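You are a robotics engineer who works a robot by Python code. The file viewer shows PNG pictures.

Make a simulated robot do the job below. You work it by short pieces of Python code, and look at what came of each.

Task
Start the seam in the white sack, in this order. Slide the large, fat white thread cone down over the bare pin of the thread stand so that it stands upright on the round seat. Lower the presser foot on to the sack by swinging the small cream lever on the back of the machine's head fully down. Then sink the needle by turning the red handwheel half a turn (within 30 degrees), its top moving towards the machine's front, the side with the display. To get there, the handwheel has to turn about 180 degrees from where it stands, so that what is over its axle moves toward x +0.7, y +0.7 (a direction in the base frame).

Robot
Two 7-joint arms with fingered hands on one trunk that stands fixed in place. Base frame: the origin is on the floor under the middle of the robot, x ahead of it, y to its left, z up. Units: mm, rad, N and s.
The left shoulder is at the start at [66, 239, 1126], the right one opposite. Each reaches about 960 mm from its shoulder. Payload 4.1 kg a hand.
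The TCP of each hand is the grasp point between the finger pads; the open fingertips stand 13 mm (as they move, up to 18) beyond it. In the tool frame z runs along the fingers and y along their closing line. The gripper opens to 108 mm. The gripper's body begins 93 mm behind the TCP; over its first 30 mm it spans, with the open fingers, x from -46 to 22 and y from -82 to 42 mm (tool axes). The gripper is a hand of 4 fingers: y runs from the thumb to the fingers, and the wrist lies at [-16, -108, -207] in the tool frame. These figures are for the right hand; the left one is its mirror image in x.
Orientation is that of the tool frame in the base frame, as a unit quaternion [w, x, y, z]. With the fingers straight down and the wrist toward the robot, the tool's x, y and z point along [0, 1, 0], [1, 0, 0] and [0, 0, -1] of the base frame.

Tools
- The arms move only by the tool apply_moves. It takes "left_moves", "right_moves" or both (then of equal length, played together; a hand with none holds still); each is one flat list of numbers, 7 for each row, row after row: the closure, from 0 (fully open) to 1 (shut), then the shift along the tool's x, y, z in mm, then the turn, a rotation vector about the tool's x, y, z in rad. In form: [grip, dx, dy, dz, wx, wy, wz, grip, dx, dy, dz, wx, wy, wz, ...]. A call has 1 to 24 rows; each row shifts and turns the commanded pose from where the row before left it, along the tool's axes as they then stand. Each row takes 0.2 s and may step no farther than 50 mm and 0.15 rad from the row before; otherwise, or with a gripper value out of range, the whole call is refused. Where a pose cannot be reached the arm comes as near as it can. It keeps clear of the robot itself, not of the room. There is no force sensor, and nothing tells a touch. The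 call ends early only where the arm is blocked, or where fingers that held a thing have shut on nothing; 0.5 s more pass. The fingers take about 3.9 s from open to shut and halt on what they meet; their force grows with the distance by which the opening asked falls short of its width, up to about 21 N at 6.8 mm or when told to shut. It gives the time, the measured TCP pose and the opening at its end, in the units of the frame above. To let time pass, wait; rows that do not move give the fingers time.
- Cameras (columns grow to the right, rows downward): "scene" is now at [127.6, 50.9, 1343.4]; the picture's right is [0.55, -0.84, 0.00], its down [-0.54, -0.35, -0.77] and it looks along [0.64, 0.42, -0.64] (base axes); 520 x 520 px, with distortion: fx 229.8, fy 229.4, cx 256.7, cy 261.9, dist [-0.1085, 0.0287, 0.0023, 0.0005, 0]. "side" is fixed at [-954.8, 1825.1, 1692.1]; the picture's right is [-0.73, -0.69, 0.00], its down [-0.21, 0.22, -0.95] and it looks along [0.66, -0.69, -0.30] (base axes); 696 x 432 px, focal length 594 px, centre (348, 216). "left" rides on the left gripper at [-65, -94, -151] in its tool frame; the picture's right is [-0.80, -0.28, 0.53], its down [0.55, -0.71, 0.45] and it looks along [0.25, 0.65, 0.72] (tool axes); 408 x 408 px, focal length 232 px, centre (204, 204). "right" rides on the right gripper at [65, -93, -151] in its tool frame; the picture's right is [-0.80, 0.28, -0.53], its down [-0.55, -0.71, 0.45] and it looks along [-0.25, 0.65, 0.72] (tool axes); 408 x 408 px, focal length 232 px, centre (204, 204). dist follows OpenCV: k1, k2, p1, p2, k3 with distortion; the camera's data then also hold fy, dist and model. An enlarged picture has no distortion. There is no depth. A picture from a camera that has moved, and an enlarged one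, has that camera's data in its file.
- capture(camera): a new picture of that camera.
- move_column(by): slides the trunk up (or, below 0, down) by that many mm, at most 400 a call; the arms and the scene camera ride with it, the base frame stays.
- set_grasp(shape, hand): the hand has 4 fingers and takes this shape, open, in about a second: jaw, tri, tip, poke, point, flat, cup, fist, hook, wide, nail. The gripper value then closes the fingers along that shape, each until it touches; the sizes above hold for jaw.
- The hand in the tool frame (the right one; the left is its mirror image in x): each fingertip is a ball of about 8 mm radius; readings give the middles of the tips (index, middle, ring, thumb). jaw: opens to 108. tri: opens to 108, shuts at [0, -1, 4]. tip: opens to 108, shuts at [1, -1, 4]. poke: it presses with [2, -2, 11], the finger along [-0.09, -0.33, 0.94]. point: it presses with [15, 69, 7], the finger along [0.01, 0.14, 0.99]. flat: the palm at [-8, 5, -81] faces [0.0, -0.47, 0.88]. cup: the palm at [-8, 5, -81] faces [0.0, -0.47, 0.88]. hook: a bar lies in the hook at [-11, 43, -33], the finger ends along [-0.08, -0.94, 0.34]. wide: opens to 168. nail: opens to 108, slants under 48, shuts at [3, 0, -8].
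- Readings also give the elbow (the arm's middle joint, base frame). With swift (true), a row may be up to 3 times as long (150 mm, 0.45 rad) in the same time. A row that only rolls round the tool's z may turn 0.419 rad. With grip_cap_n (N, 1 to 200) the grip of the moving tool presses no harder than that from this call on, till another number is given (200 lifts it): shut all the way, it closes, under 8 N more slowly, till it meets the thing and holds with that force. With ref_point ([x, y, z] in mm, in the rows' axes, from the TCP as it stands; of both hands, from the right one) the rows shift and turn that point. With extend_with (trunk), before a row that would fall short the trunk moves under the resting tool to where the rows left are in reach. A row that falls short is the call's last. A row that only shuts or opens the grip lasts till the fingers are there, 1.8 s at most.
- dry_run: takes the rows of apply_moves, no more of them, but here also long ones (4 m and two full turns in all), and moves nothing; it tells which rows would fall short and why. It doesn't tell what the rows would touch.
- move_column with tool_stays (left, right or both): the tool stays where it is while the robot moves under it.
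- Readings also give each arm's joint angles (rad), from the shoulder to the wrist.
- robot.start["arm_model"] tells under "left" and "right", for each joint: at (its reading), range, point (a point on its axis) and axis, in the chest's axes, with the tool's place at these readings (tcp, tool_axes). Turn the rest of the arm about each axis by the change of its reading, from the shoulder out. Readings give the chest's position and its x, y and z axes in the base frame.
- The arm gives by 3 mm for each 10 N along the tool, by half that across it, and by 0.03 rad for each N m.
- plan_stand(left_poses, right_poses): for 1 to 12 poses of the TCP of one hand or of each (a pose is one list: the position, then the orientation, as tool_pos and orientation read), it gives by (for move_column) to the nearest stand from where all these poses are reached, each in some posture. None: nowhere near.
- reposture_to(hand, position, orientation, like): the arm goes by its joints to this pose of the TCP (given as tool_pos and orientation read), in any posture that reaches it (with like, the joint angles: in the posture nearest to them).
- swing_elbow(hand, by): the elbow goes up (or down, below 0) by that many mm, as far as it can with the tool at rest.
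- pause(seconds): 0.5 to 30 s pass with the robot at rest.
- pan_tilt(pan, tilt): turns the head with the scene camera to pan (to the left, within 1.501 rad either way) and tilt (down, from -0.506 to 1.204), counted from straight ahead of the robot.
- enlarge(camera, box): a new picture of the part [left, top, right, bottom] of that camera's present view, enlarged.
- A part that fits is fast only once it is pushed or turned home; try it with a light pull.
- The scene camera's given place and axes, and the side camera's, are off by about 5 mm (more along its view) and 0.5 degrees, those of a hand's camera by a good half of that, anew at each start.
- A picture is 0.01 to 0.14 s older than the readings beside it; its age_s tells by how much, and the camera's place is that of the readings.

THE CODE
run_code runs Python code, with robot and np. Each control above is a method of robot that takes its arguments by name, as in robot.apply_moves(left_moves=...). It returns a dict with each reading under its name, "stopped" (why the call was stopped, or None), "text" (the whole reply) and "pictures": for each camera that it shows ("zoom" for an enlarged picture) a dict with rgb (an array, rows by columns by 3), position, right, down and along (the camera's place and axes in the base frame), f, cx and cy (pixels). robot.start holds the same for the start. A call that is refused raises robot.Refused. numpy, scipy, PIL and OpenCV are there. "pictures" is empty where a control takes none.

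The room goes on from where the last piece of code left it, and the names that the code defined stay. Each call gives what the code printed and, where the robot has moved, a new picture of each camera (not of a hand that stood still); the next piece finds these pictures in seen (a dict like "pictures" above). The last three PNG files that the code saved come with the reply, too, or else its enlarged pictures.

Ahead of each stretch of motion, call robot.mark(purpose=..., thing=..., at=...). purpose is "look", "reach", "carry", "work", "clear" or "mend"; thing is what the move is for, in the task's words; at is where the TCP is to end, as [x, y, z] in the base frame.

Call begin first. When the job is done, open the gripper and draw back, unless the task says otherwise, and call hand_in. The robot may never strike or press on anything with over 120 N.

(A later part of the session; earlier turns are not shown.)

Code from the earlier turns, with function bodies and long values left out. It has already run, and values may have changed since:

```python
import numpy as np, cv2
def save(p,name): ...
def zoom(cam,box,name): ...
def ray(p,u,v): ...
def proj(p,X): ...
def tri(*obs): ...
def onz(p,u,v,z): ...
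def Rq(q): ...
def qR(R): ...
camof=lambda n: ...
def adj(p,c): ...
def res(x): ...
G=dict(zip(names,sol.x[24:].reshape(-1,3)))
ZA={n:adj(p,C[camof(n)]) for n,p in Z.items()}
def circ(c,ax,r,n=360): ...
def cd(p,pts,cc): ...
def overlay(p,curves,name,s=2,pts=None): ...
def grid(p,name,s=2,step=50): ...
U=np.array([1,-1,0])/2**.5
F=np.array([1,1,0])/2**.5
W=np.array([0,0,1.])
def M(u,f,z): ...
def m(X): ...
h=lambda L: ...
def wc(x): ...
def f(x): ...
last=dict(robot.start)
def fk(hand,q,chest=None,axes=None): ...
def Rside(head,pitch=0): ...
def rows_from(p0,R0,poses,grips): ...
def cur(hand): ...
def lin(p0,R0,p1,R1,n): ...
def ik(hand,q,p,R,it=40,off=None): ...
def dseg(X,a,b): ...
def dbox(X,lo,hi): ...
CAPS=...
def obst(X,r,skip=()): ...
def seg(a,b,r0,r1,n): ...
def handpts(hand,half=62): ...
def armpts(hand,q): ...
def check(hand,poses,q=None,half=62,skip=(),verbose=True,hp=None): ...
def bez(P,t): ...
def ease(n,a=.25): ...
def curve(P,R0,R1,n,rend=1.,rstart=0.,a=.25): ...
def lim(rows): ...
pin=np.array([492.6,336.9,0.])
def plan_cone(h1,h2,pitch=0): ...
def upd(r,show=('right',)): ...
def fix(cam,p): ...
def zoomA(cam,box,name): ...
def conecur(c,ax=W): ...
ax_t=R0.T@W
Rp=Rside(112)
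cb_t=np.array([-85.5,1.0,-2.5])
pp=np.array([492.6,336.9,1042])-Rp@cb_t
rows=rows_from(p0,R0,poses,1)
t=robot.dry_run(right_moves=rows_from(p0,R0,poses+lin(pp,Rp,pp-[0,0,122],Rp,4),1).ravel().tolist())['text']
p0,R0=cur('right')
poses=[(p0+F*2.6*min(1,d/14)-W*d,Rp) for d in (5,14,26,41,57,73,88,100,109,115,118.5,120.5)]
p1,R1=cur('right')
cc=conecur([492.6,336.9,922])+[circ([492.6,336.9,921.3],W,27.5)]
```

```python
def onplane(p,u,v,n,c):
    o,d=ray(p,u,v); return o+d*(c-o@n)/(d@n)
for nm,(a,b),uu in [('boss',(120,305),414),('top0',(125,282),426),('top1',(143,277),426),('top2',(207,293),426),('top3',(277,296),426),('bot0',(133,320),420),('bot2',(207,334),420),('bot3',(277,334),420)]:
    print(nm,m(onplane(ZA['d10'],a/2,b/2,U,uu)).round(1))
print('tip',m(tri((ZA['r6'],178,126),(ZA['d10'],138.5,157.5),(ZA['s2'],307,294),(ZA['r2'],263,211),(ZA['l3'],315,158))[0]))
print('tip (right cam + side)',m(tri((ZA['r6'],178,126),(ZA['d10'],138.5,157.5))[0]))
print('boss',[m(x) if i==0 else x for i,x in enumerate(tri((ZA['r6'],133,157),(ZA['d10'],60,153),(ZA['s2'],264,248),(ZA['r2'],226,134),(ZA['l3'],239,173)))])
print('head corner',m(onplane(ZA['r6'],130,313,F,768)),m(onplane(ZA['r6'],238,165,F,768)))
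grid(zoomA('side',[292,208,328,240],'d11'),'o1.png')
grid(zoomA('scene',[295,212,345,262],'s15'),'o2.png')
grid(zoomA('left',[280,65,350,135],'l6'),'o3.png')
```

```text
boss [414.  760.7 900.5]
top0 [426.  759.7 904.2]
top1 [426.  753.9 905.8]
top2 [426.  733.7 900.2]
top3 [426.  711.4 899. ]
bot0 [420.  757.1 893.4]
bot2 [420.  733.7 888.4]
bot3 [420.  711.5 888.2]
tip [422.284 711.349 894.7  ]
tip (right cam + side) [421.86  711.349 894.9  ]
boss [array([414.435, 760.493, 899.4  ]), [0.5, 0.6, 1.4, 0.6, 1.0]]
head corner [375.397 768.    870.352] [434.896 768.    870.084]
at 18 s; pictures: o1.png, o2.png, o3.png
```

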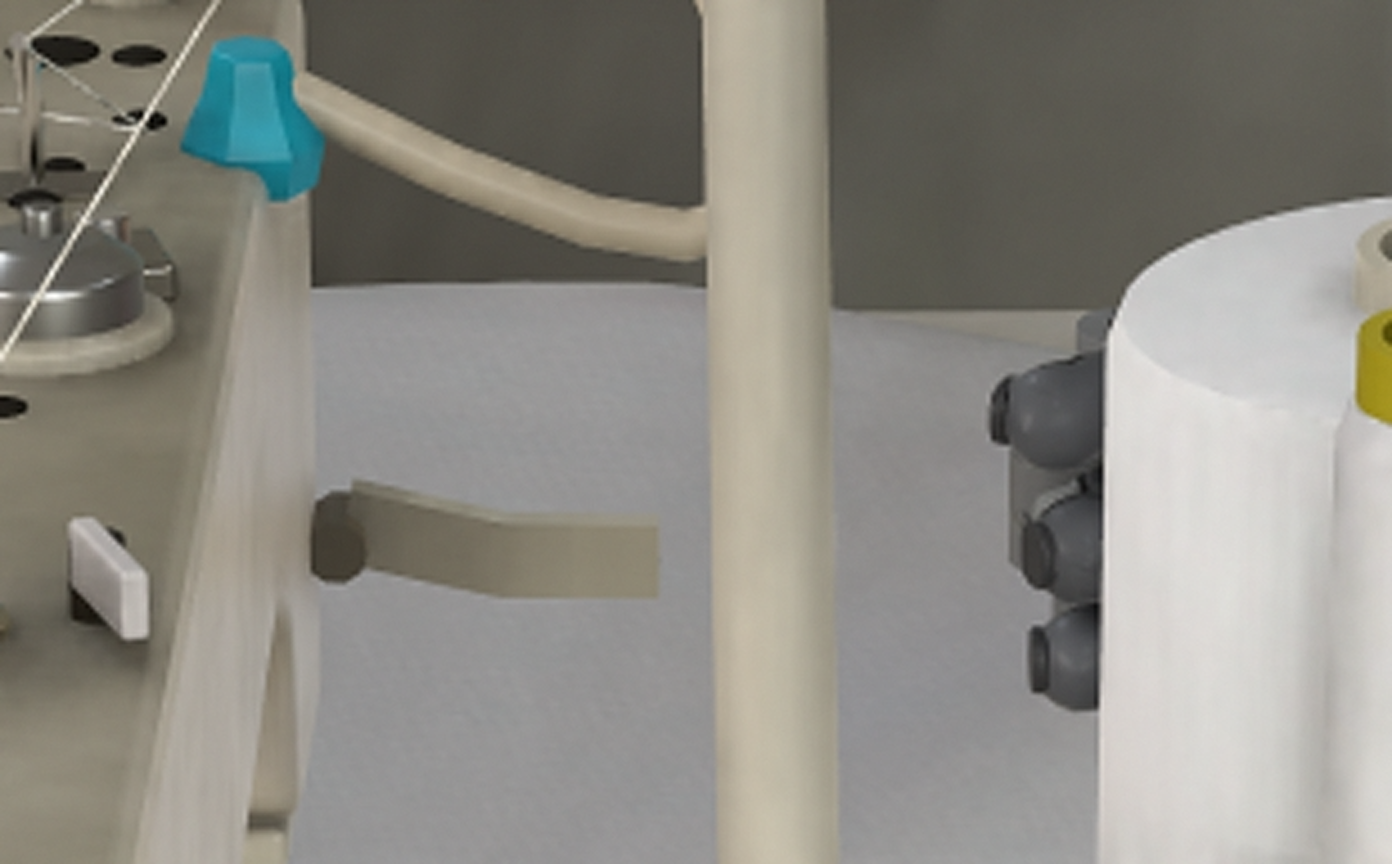

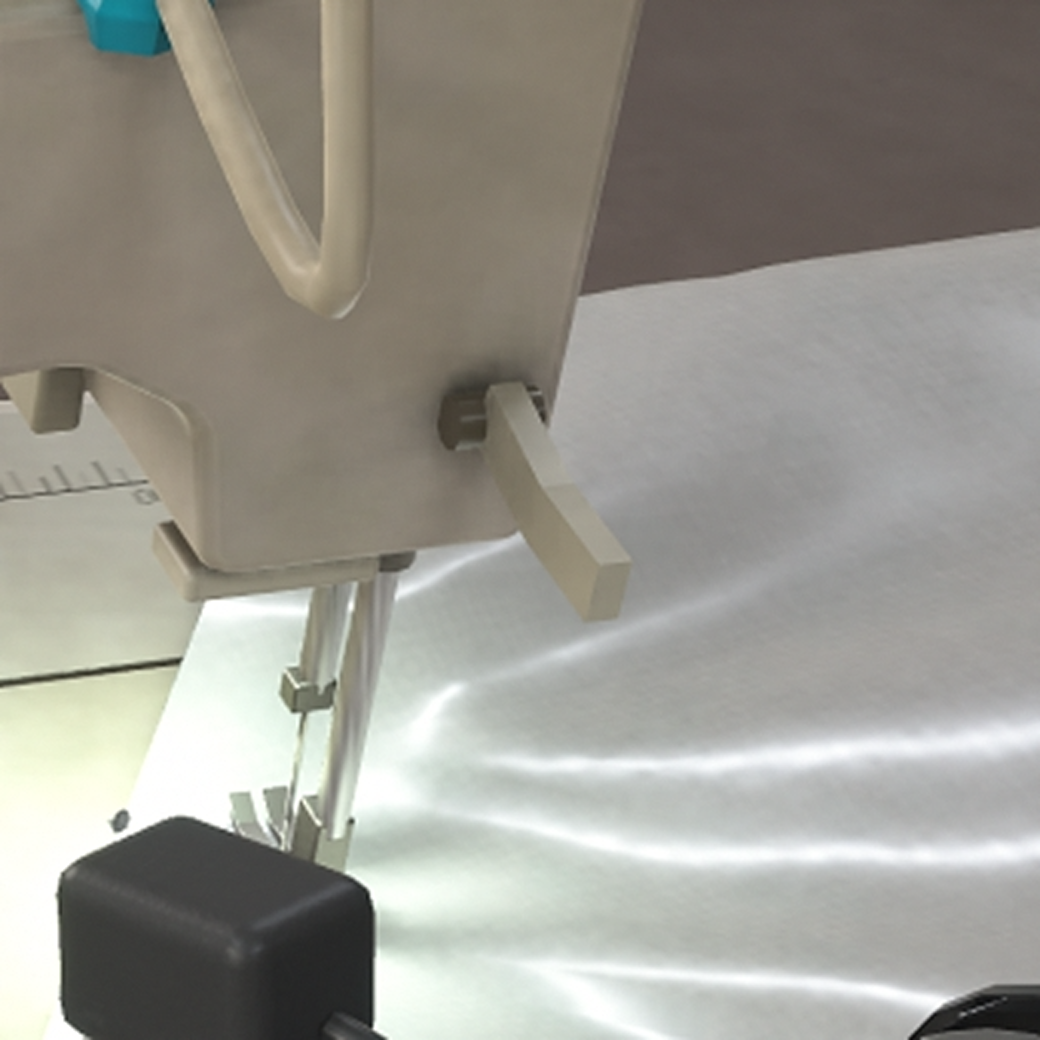

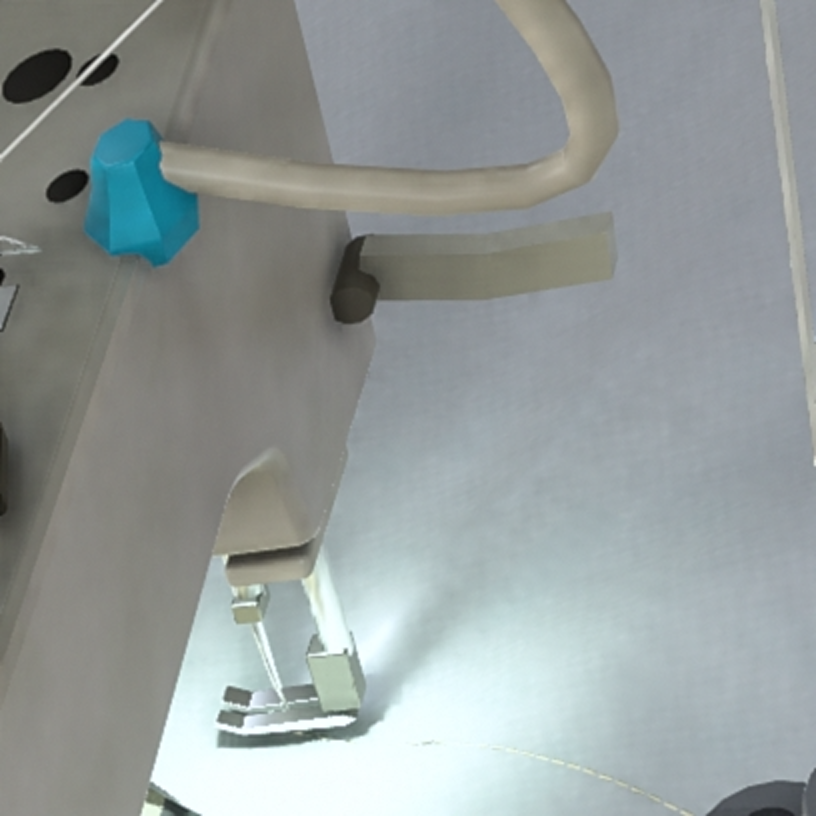

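```python
CAPS['cone']=(np.array([492,337.5,975.]),np.array([492,337.5,1010.]),54)
CAPS['thread3']=(M(110,587,1370),M(320,800,1010),1)
CAPS['lever']=(M(422.3,760,899),M(422.3,714,895),5)
def Rpalm(head,pitch):
    h=np.radians(head);p=np.radians(pitch)
    z=np.array([np.cos(h)*np.cos(p),np.sin(h)*np.cos(p),-np.sin(p)]); x=np.array([-np.sin(h),np.cos(h),0]); return np.c_[x,np.cross(z,x),z]
piv=M(422.3,760.5,900); ball=np.array([15,68,-1.])
def Bc(th,r=39,o=7.5):
    t=np.radians(th); return piv+r*(-F*np.cos(t)-W*np.sin(t))+o*(-F*np.sin(t)+W*np.cos(t))
Rl=Rpalm(48,52)
ps=Bc(0)+[-12,-12,32]-Rl@ball
p0,R0=cur('right')
poses=curve([p0,p0-R0[:,2]*200,ps-F*120+W*70,ps],R0,Rl,21,rstart=.17,rend=.97)
rows=rows_from(p0,R0,poses,.19);print(lim(rows))
q=check('right',poses,half=76)
arc=[(Bc(t)-Rpalm(48,52-t*.15)@ball,Rpalm(48,52-t*.15)) for t in (0,25,50,75)]
q=check('right',arc,q,half=30,skip=('lever',))
print(robot.dry_run(right_moves=rows.ravel().tolist())['text'])
print(robot.dry_run(right_moves=rows_from(p0,R0,poses[::2]+arc,0).ravel().tolist())['text'])
```

```text
(np.float64(26.3), np.float64(0.123))
0 [ 492.  337. 1006.] q [ 1.03  0.2  -1.    1.53 -2.23  0.22 -1.49] e0.000 elb [ 422. -225.  944.] hand cone 7 arm seats 114
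1 [ 496.  329. 1006.] q [ 1.04  0.22 -1.01  1.54 -2.21  0.2  -1.48] e0.000 elb [ 425. -234.  949.] hand cone 10 arm seats 121
2 [ 501.  317. 1006.] q [ 1.06  0.26 -1.04  1.55 -2.18  0.18 -1.48] e0.000 elb [ 429. -247.  957.] hand cone 14 arm seats 132
3 [ 509.  300. 1005.] q [ 1.08  0.32 -1.07  1.56 -2.14  0.13 -1.47] e0.000 elb [ 435. -265.  970.] hand cone 20 arm rack 128
4 [ 519.  280. 1004.] q [ 1.12  0.39 -1.14  1.57 -2.09  0.06 -1.45] e0.000 elb [ 442. -285.  991.] hand cone 31 arm rack 110
5 [ 532.  257. 1003.] q [ 1.18  0.47 -1.18  1.6  -2.09  0.06 -1.46] e0.000 elb [ 449. -307. 1019.] hand cone 47 arm rack 91
6 [ 545.  234. 1001.] q [ 1.24  0.54 -1.23  1.62 -2.11  0.06 -1.48] e0.000 elb [ 453. -326. 1048.] hand cone 66 arm rack 77
7 [560. 213. 998.] q [ 1.3   0.6  -1.28  1.63 -2.12  0.05 -1.5 ] e0.000 elb [ 454. -342. 1077.] hand seats 80 arm rack 67
8 [576. 192. 994.] q [ 1.36  0.66 -1.33  1.64 -2.15  0.04 -1.53] e0.000 elb [ 454. -354. 1104.] hand lamp1 74 arm rack 62
9 [594. 173. 989.] q [ 1.41  0.7  -1.39  1.63 -2.18  0.04 -1.56] e0.000 elb [ 453. -363. 1127.] hand lamp1 66 arm rack 60
10 [613. 156. 983.] q [ 1.45  0.73 -1.43  1.62 -2.22  0.04 -1.59] e0.000 elb [ 451. -368. 1145.] hand lamp1 66 arm rack 57
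11 [633. 141. 976.] q [ 1.48  0.74 -1.47  1.6  -2.26  0.04 -1.63] e0.000 elb [ 451. -370. 1157.] hand lamp2 69 arm rack 54
12 [655. 129. 967.] q [ 1.5   0.74 -1.49  1.57 -2.32  0.05 -1.67] e0.000 elb [ 451. -369. 1164.] hand lamp2 67 arm rack 53
13 [678. 121. 957.] q [ 1.51  0.73 -1.5   1.53 -2.37  0.07 -1.73] e0.000 elb [ 453. -363. 1164.] hand lamp2 65 arm rack 53
14 [701. 118. 945.] q [ 1.5   0.7  -1.49  1.48 -2.44  0.1  -1.78] e0.000 elb [ 456. -354. 1159.] hand lamp2 63 arm rack 56
15 [723. 121. 932.] q [ 1.49  0.66 -1.48  1.42 -2.52  0.13 -1.84] e0.000 elb [ 461. -341. 1149.] hand lamp1 60 arm rack 61
16 [742. 128. 920.] q [ 1.47  0.61 -1.45  1.37 -2.58  0.17 -1.9 ] e0.000 elb [ 465. -326. 1136.] hand lamp1 59 arm rack 67
17 [755. 135. 910.] q [ 1.45  0.57 -1.42  1.33 -2.64  0.2  -1.96] e0.000 elb [ 467. -313. 1124.] hand lever 50 arm rack 73
18 [764. 143. 904.] q [ 1.43  0.53 -1.4   1.3  -2.68  0.22 -2.  ] e0.000 elb [ 469. -302. 1114.] hand lever 39 arm rack 78
19 [770. 148. 899.] q [ 1.43  0.51 -1.41  1.26 -2.68  0.2  -2.  ] e0.000 elb [ 470. -293. 1112.] hand lever 34 arm rack 83
20 [772. 150. 897.] q [ 1.44  0.5  -1.41  1.24 -2.68  0.19 -2.  ] e0.000 elb [ 471. -289. 1112.] hand lever 31 arm rack 86
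0 [784. 162. 865.] q [ 1.4   0.42 -1.41  1.11 -2.71  0.14 -2.02] e0.000 elb [ 471. -265. 1088.] hand arm 55 arm rack 103
1 [787. 165. 844.] q [ 1.26  0.38 -1.25  1.08 -2.79  0.1  -2.13] e0.000 elb [ 460. -268. 1038.] hand arm 53 arm rack 108
2 [794. 172. 826.] q [ 1.17  0.32 -1.14  0.98 -2.83  0.   -2.25] e0.000 elb [ 448. -254. 1000.] hand table 36 arm table 77
3 [806. 184. 812.] q [ 1.13  0.23 -1.06  0.82 -2.84 -0.13 -2.34] e0.000 elb [ 440. -226.  979.] hand table 21 arm table 49
every row is in reach
right fingertips at the last pose, as now bent (base frame): [[799.0, 194.0, 930.0], [811.0, 180.0, 928.0], [823.0, 167.0, 932.0], [748.0, 113.0, 859.0]]
every row is in reach
right fingertips at the last pose, as now bent (base frame): [[828.0, 223.0, 854.0], [840.0, 210.0, 852.0], [852.0, 196.0, 855.0], [788.0, 153.0, 767.0]]
at 18 s; pictures: scene, side
```

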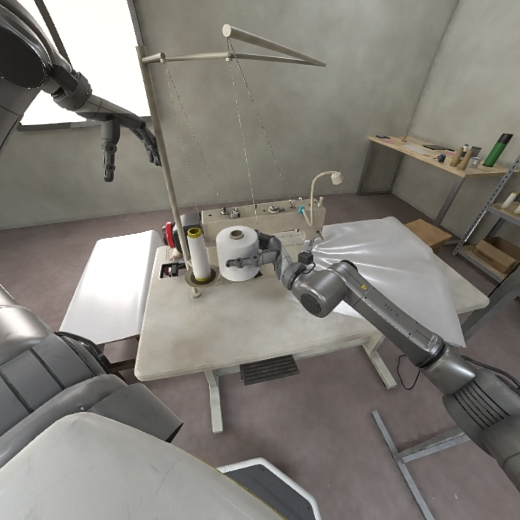

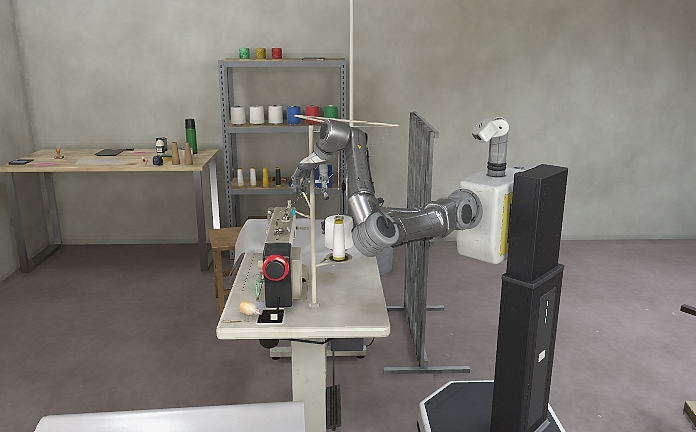

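```python
p0,R0=cur('right')
poses=[(p0,R0)]+[(p0-R0[:,2]*d,R0) for d in (6,18,38,62,84,98,104)]
robot.mark(purpose='clear',thing='large white thread cone',at=poses[-1][0].round(0).tolist())
r=upd(robot.apply_moves(right_moves=rows_from(p0,R0,poses,[.25]+[.2]*7).ravel().tolist()))
if r['stopped'] is None:
    Rl=Rpalm(48,60); ps=Bc(0)+[0,0,9]-Rl@ball
    robot.mark(purpose='reach',thing='cream presser foot lever',at=ps.round(0).tolist())
    upd(robot.set_grasp(shape='point',hand='right'))
cc=conecur([492.6,336.9,922])
overlay(zoomA('scene',[185,180,335,330],'s16'),cc,'o1.png',pts=np.array(last['right_fingertips'])@cur('right')[1].T+cur('right')[0])
overlay(zoomA('side',[305,205,375,270],'d12'),cc,'o3.png')
grid(zoomA('scene',[295,220,339,264],'s17'),'o2.png')
```

```text
t 20.6 stopped None
right {'tool_pos': [530.6, 243.7, 1006.4], 'orientation': [0.586, -0.398, -0.585, -0.396], 'opening': 134.6, 'shape': 'wide', 'fingertips': [[8.0, 73.9, -4.4], [-9.2, 74.8, -4.4], [-27.6, 75.6, -8.1], [-9.4, -74.4, -5.6]], 'joint angles': [1.189, 0.492, -1.232, 1.595, -2.049, -0.038, -1.391], 'elbow': [447.6, -316.9, 1023.3]}
chest [3.3, 1.8, 1125.1]
t 22.2 stopped None
right {'tool_pos': [530.3, 244.1, 1006.3], 'orientation': [0.586, -0.397, -0.585, -0.395], 'opening': 0.0, 'shape': 'point', 'fingertips': [[14.7, 71.6, -1.4], [-10.7, -8.0, -54.9], [-27.2, -11.2, -61.8], [11.1, 35.5, -29.8]], 'joint angles': [1.192, 0.492, -1.236, 1.595, -2.049, -0.038, -1.389], 'elbow': [448.6, -313.9, 1025.7]}
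chest [3.2, 1.9, 1125.1]
at 22 s; pictures: scene, right, side, o1.png, o3.png, o2.png
```

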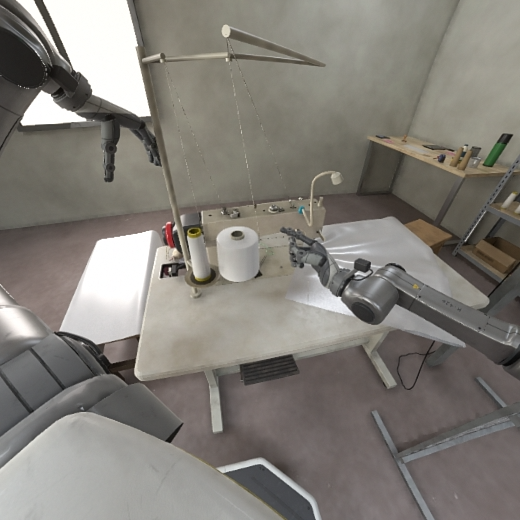

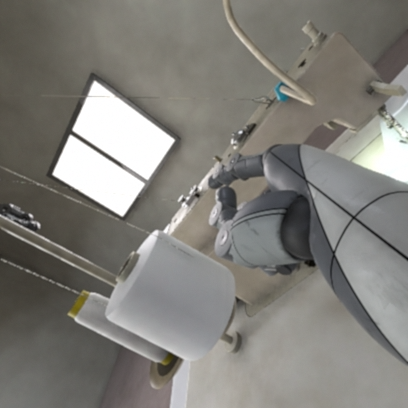

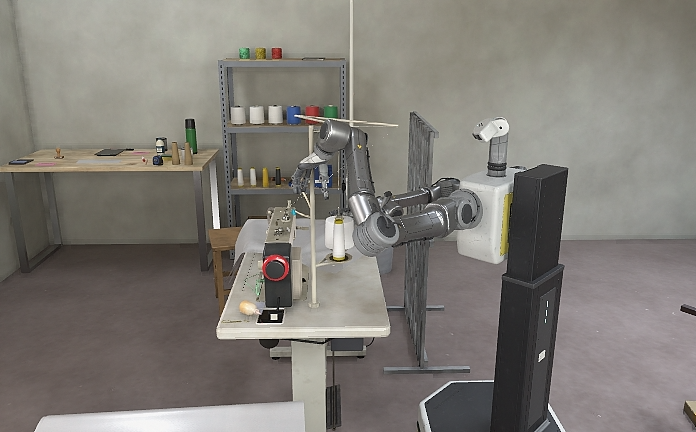

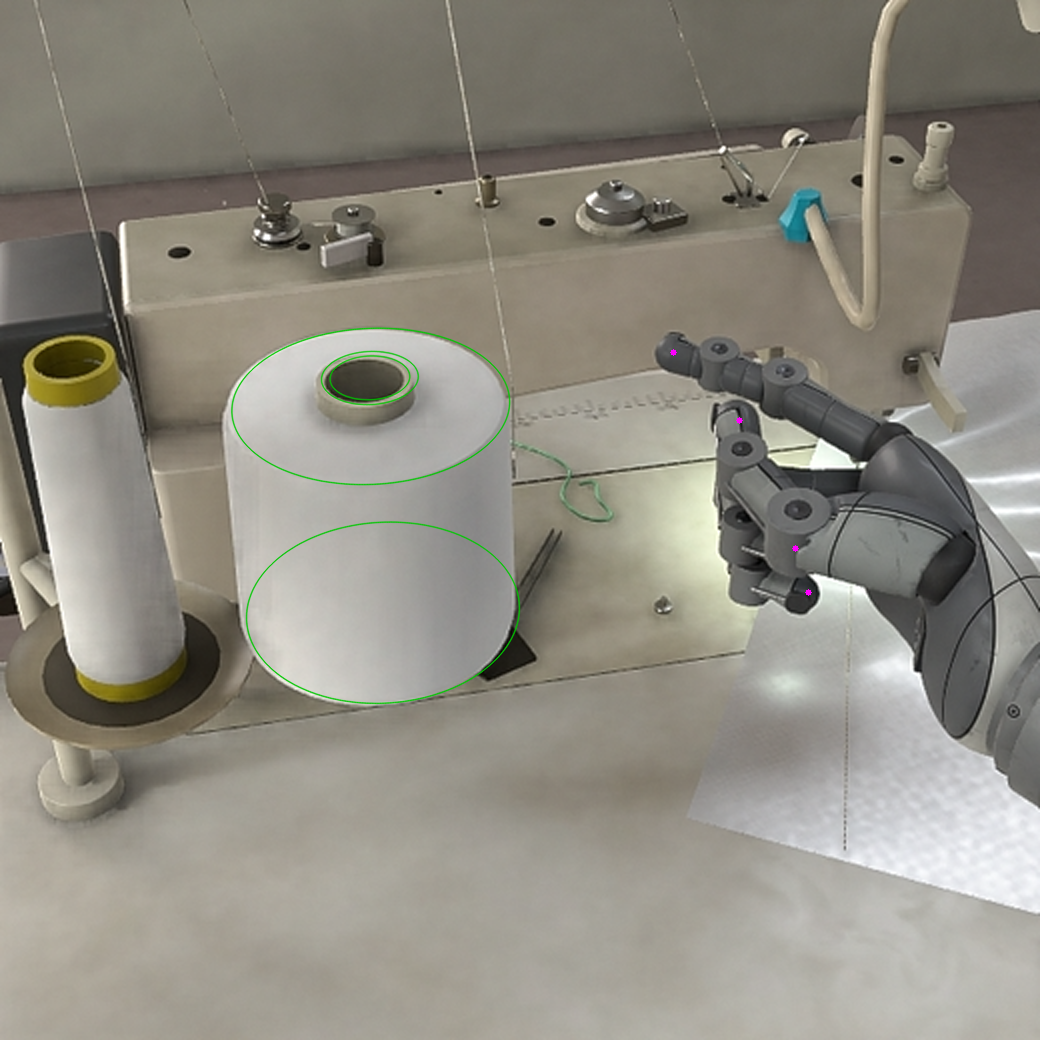

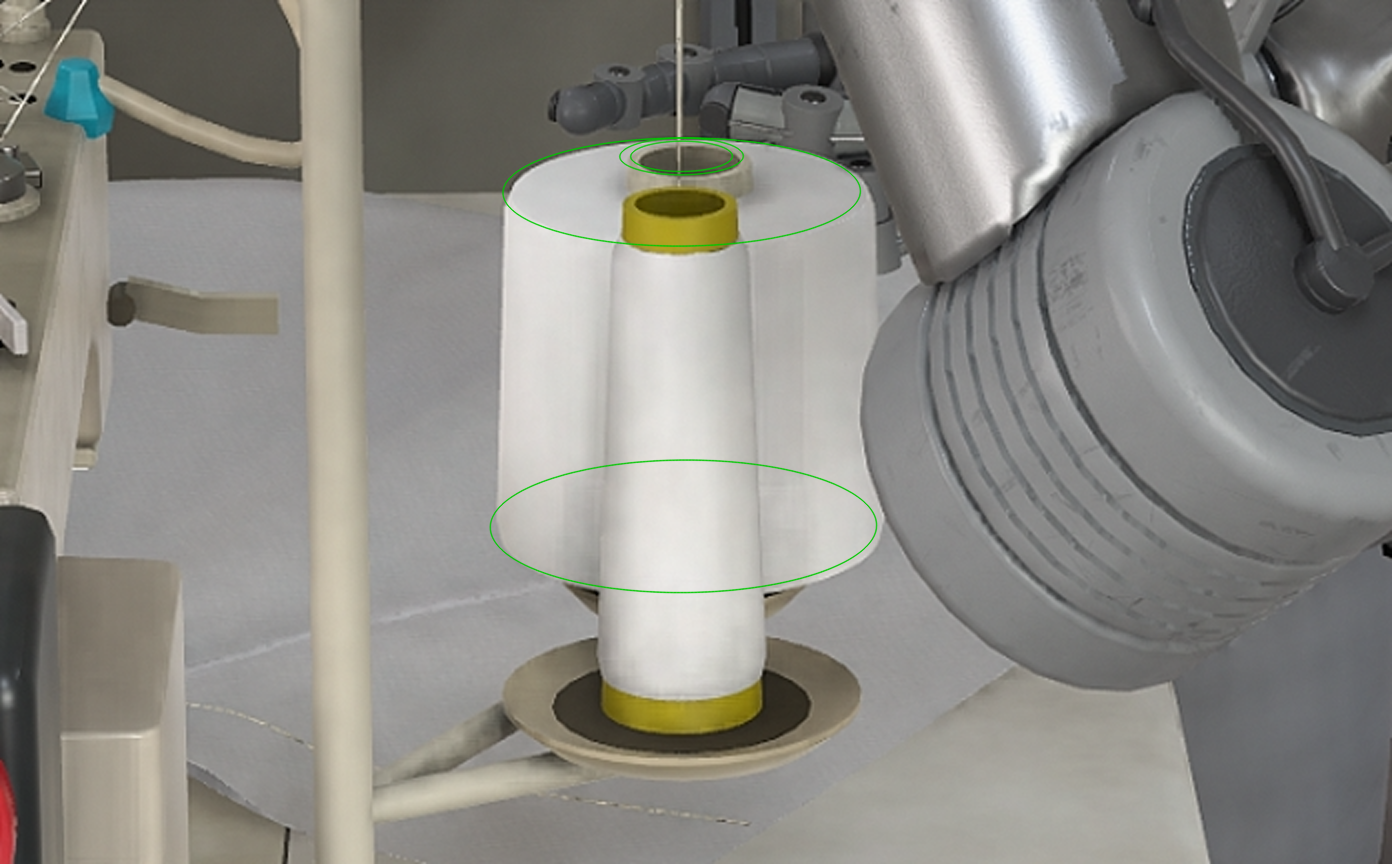

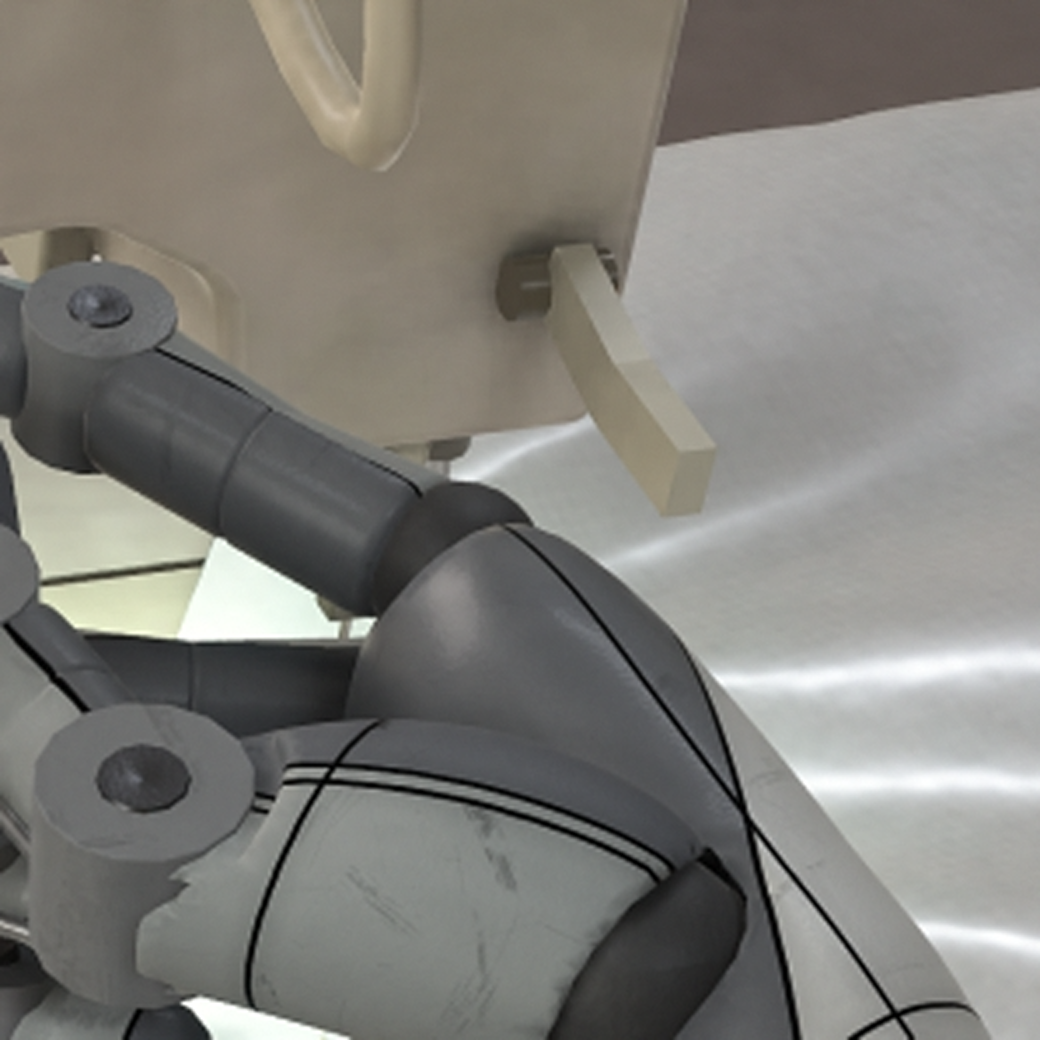

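```python
ball=np.array([14.7,70,-1.2])
HP=np.array(seg([-16,-108,-207],[-16,-75,-163],62,48,3)+seg([-14,-60,-143],[-12,15,-95],38,32,4)+seg([-5,-45,-100],[5,-25,-55],22,15,3)+seg([5,-25,-55],[11,35,-30],14,9,4)+seg([12,35,-90],[15,68,-40],12,11,4)+seg([15,68,-40],ball,11,8.5,4)+seg([-10,25,-30],[-10,-8,-30],14,14,2)+seg([-32,25,-35],[-32,-8,-35],14,14,2)+[(65,-93,-151,25)])
Rl=Rpalm(47,60); ps=Bc(0)+[0,0,10]-Rl@ball
p0,R0=cur('right')
poses=curve([p0,p0+U*110-F*5,ps-F*45+W*75,ps],R0,Rl,17,rend=.9)
rows=rows_from(p0,R0,poses,0);print(lim(rows))
q=check('right',poses,hp=HP)
arc=[(Bc(t)-Rpalm(47,60-t*.1)@ball,Rpalm(47,60-t*.1)) for t in (0,25,50,75)]
q=check('right',arc,q,hp=HP,skip=('lever',))
t=robot.dry_run(right_moves=rows_from(p0,R0,poses+arc,0).ravel().tolist())['text'];print(t)
def minclear(poses,H,skip=()): return min(min(v.min() for v in obst(H[:,:3]@R.T+p,H[:,3],skip).values()) for p,R in poses)
if t.startswith('every') and lim(rows)[1]<.15 and minclear(poses,HP,('lever',))>20:
    r=upd(robot.apply_moves(right_moves=rows.ravel().tolist())); print(ps)
    tips=np.array(last['right_fingertips'])@cur('right')[1].T+cur('right')[0]; print(m(tips))
    PT=[tips[0],M(422.3,711.4,894.7),M(422.3,721.5,899.7)]
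    overlay(zoomA('side',[288,205,332,245],'d13'),[],'o1.png',pts=PT)
    overlay(zoomA('scene',[295,212,345,262],'s18'),[],'o2.png',pts=PT)
    overlay(zoomA('right',[180,140,260,220],'r10'),[],'o3.png',pts=PT)
```

```text
(np.float64(24.3), np.float64(0.134))
0 [ 533.  241. 1006.] q [ 1.21  0.51 -1.24  1.6  -2.05 -0.03 -1.39] e0.000 elb [ 450. -321. 1033.] hand cone 66 arm rack 82
1 [ 540.  234. 1006.] q [ 1.25  0.54 -1.28  1.6  -2.06 -0.04 -1.38] e0.000 elb [ 453. -326. 1052.] hand cone 75 arm rack 76
2 [ 551.  224. 1005.] q [ 1.32  0.58 -1.33  1.6  -2.07 -0.05 -1.37] e0.000 elb [ 458. -332. 1080.] hand cone 89 arm rack 70
3 [ 567.  211. 1003.] q [ 1.41  0.61 -1.41  1.59 -2.1  -0.07 -1.36] e0.000 elb [ 461. -336. 1115.] hand lamp2 98 arm rack 65
4 [587. 198. 999.] q [ 1.5   0.64 -1.5   1.57 -2.13 -0.08 -1.35] e0.000 elb [ 462. -335. 1152.] hand lamp2 86 arm rack 64
5 [607. 185. 994.] q [ 1.59  0.65 -1.58  1.54 -2.18 -0.09 -1.35] e0.000 elb [ 462. -331. 1182.] hand lamp2 71 arm rack 67
6 [628. 175. 988.] q [ 1.65  0.65 -1.65  1.51 -2.22 -0.09 -1.36] e0.000 elb [ 461. -323. 1205.] hand lamp2 58 arm rack 72
7 [649. 166. 981.] q [ 1.7   0.64 -1.71  1.47 -2.27 -0.07 -1.38] e0.000 elb [ 460. -314. 1221.] hand lamp2 47 arm rack 78
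8 [671. 158. 972.] q [ 1.74  0.62 -1.75  1.43 -2.31 -0.05 -1.42] e0.000 elb [ 460. -304. 1231.] hand lamp2 39 arm rack 84
9 [692. 152. 962.] q [ 1.76  0.6  -1.78  1.39 -2.36 -0.02 -1.46] e0.000 elb [ 461. -293. 1235.] hand lamp2 34 arm rack 90
10 [713. 148. 950.] q [ 1.76  0.57 -1.79  1.35 -2.41  0.02 -1.52] e0.000 elb [ 463. -281. 1234.] hand lamp2 35 arm rack 97
11 [733. 146. 936.] q [ 1.76  0.53 -1.79  1.31 -2.47  0.08 -1.58] e0.000 elb [ 466. -269. 1228.] hand lamp1 39 arm rack 103
12 [751. 147. 920.] q [ 1.74  0.49 -1.78  1.27 -2.54  0.14 -1.64] e0.000 elb [ 469. -257. 1216.] hand lamp1 47 arm rack 110
13 [764. 150. 905.] q [ 1.71  0.45 -1.76  1.23 -2.6   0.18 -1.7 ] e0.000 elb [ 472. -246. 1202.] hand lever 34 arm rack 117
14 [773. 153. 893.] q [ 1.69  0.42 -1.77  1.18 -2.6   0.16 -1.7 ] e0.000 elb [ 473. -236. 1192.] hand lever 21 arm rack 124
15 [777. 156. 885.] q [ 1.68  0.4  -1.77  1.14 -2.61  0.14 -1.7 ] e0.000 elb [ 474. -230. 1185.] hand lever 12 arm rack 129
16 [779. 158. 881.] q [ 1.67  0.39 -1.77  1.12 -2.61  0.14 -1.7 ] e0.000 elb [ 474. -227. 1181.] hand lever 8 arm rack 131
0 [779. 158. 871.] q [ 1.65  0.39 -1.76  1.11 -2.63  0.14 -1.71] e0.000 elb [ 475. -228. 1171.] hand arm 30 arm rack 130
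1 [780. 159. 852.] q [ 1.53  0.39 -1.62  1.11 -2.71  0.16 -1.8 ] e0.000 elb [ 475. -242. 1129.] hand arm 30 arm rack 118
2 [787. 166. 834.] q [ 1.43  0.36 -1.5   1.05 -2.78  0.14 -1.88] e0.000 elb [ 472. -242. 1090.] hand arm 22 arm rack 120
3 [797. 177. 821.] q [ 1.36  0.31 -1.41  0.95 -2.81  0.09 -1.96] e0.000 elb [ 467. -229. 1060.] hand arm 8 arm table 103
every row is in reach
right fingertips at the last pose, as now bent (base frame): [[825.0, 230.0, 868.0], [779.0, 142.0, 861.0], [786.0, 126.0, 864.0], [797.0, 194.0, 867.0]]
t 26.1 stopped None
right {'tool_pos': [779.1, 159.1, 884.3], 'orientation': [0.093, 0.351, 0.9, 0.24], 'opening': 0.0, 'shape': 'point', 'fingertips': [[15.0, 67.7, -0.3], [-10.9, -7.5, -60.0], [-27.1, -9.6, -67.9], [11.0, 35.0, -28.8]], 'joint angles': [1.669, 0.391, -1.77, 1.098, -2.51, 0.112, -1.81], 'elbow': [475.3, -227.8, 1179.2]}
chest [3.7, 2.2, 1124.9]
[778.605 157.644 881.461]
[[420.998 721.304 918.261]
 [450.874 627.54  932.602]
 [467.308 622.473 938.393]
 [426.789 678.964 926.708]]
at 26 s; pictures: scene, right, side, o1.png, o2.png, o3.png
```

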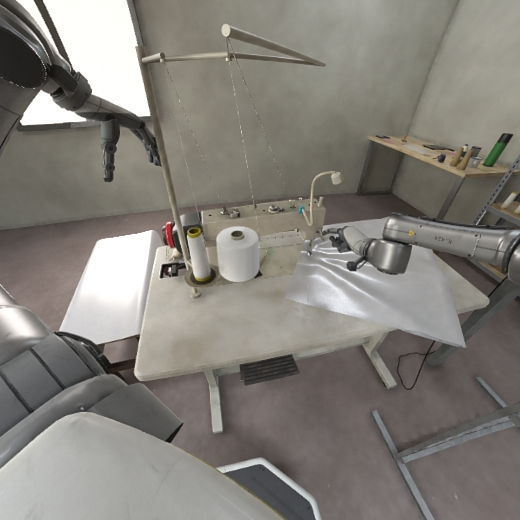

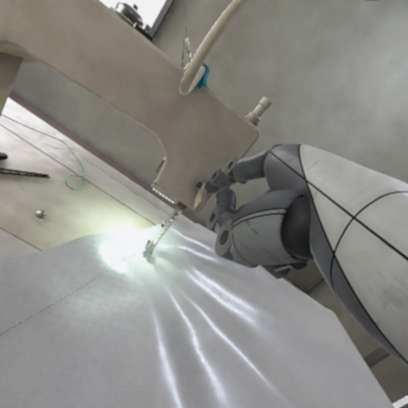

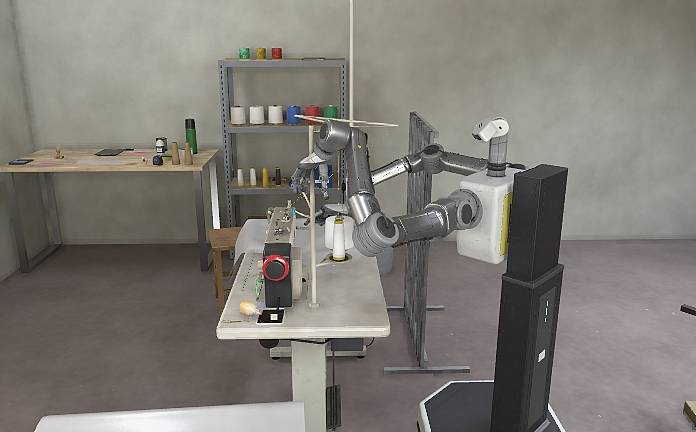

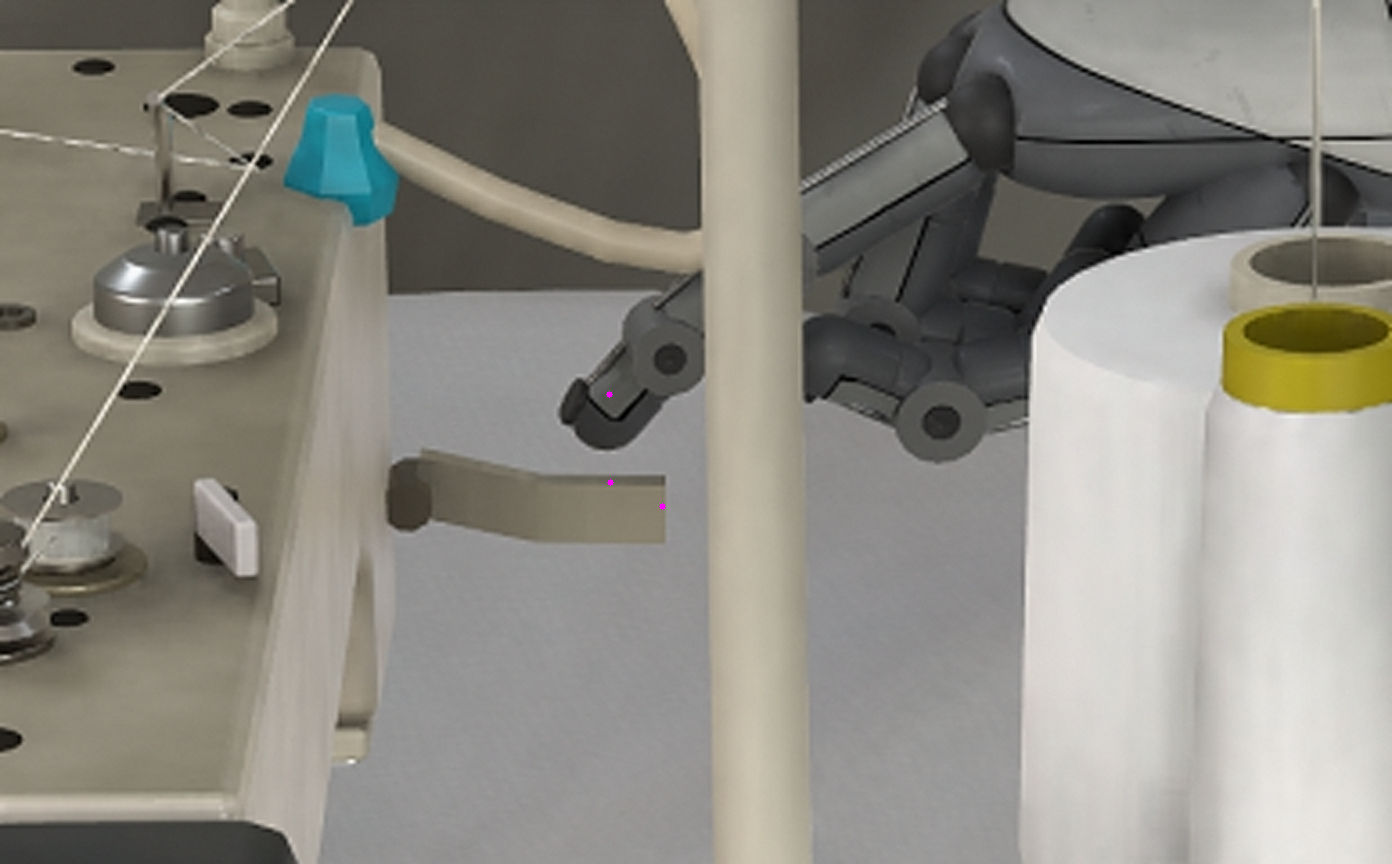

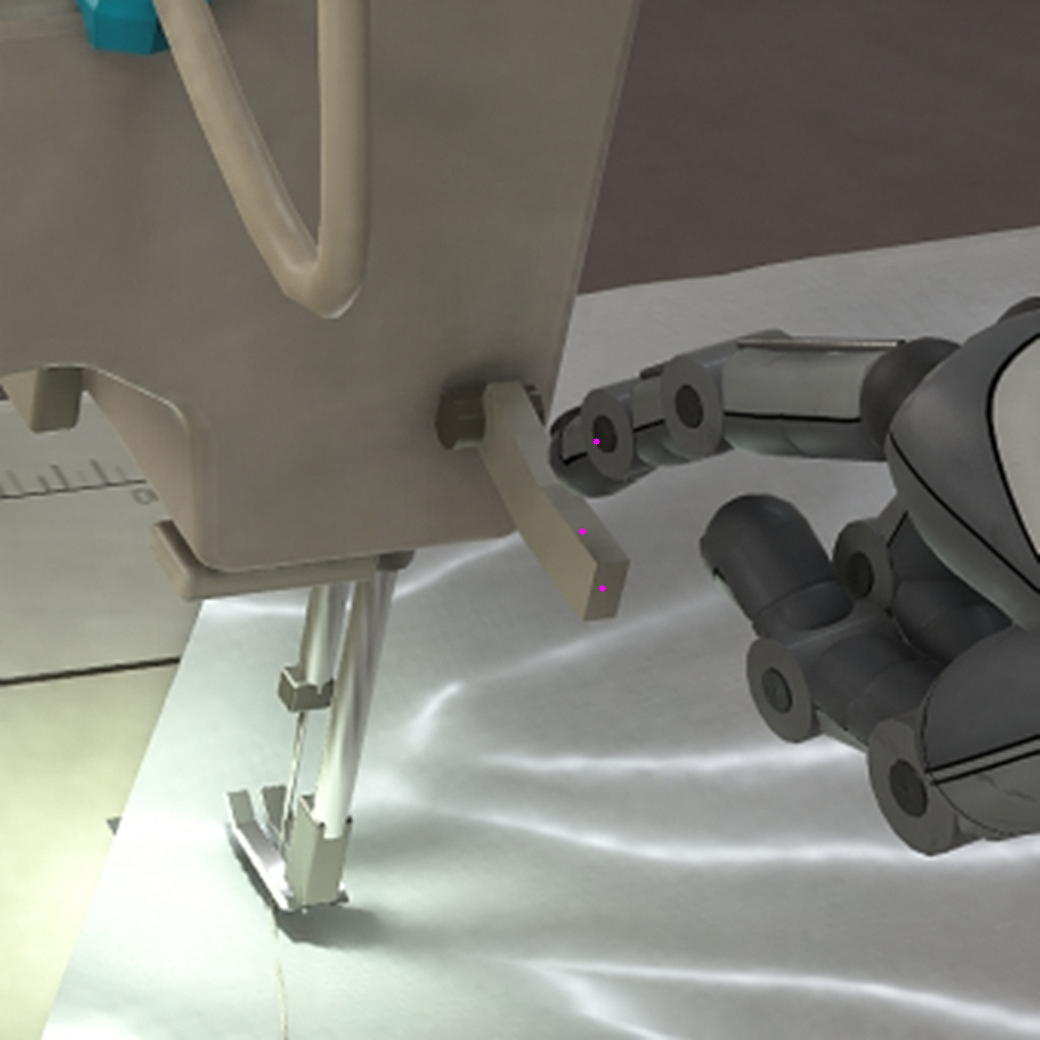

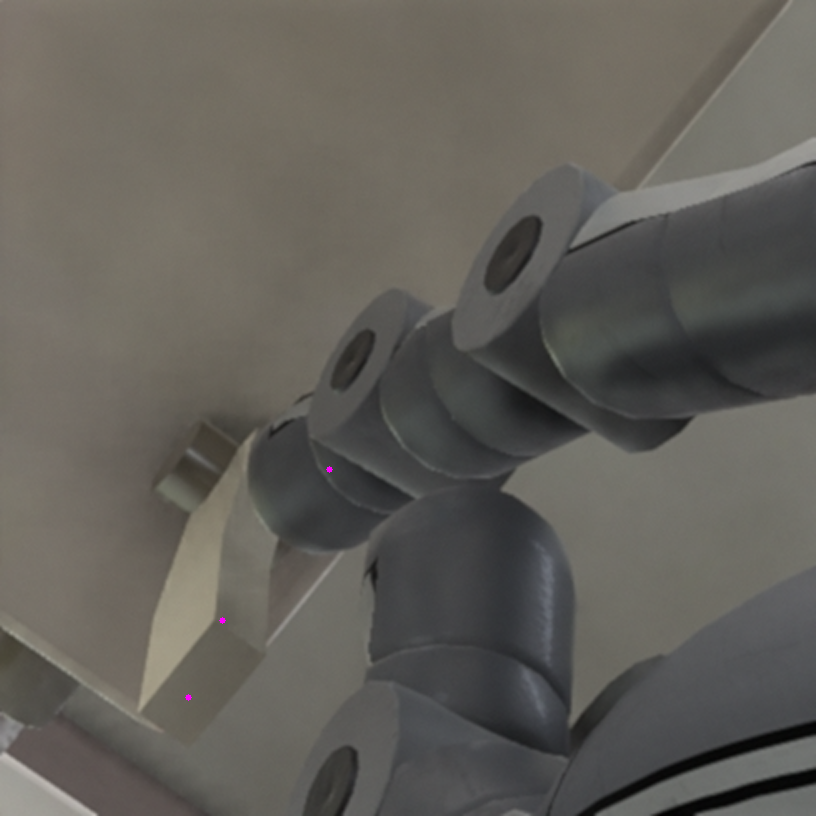

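```python
zoomA('right',[125,190,205,270],'r11')
p0,R0=cur('right')
ball=R0.T@(M(421,721.8,914.8)-p0); print(ball)
def lp(t,o=7.5,r=39):
    R=Rpalm(47,60-t*.12); return (Bc(t,r,o)-R@ball,R)
def leverviews(tag):
    p1,R1=cur('right'); B=p1+R1@ball; print('ball',m(B))
    cs=[np.array([piv,Bc(t,52,-.3)]) for t in range(0,91,10)]
    overlay(zoomA('side',[284,213,328,248],'d'+tag),cs,'o1.png',pts=[B])
    overlay(zoomA('scene',[295,212,345,262],'s'+tag),[],'o2.png',pts=[B])
    overlay(zoomA('right',[140,130,270,260],'r'+tag),[],'o3.png',pts=[B])
poses=[lp(0,11),lp(1)]+[lp(t) for t in (8,16,24,32,39,44)]
robot.mark(purpose='work',thing='cream presser foot lever',at=lp(65)[0].round(0).tolist())
r=upd(robot.apply_moves(right_moves=rows_from(p0,R0,poses,0).ravel().tolist())); print(poses[-1][0],m(Bc(44)))
leverviews('20')
```

```text
[14.974 66.408  2.949]
t 28.2 stopped None
right {'tool_pos': [785.7, 165.5, 843.8], 'orientation': [0.116, 0.348, 0.885, 0.285], 'opening': 103.7, 'shape': 'point', 'fingertips': [[15.0, 67.7, -0.3], [-10.9, -7.5, -60.0], [-27.1, -9.6, -67.9], [11.0, 35.0, -28.8]], 'joint angles': [1.368, 0.374, -1.408, 1.018, -2.487, 0.112, -2.274], 'elbow': [469.7, -255.1, 1071.2]}
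chest [3.0, 1.9, 1125.0]
[785.662 164.517 842.355] [422.3   727.236 878.303]
ball [421.449 727.602 880.205]
at 28 s; pictures: scene, right, side, o1.png, o2.png, o3.png
```

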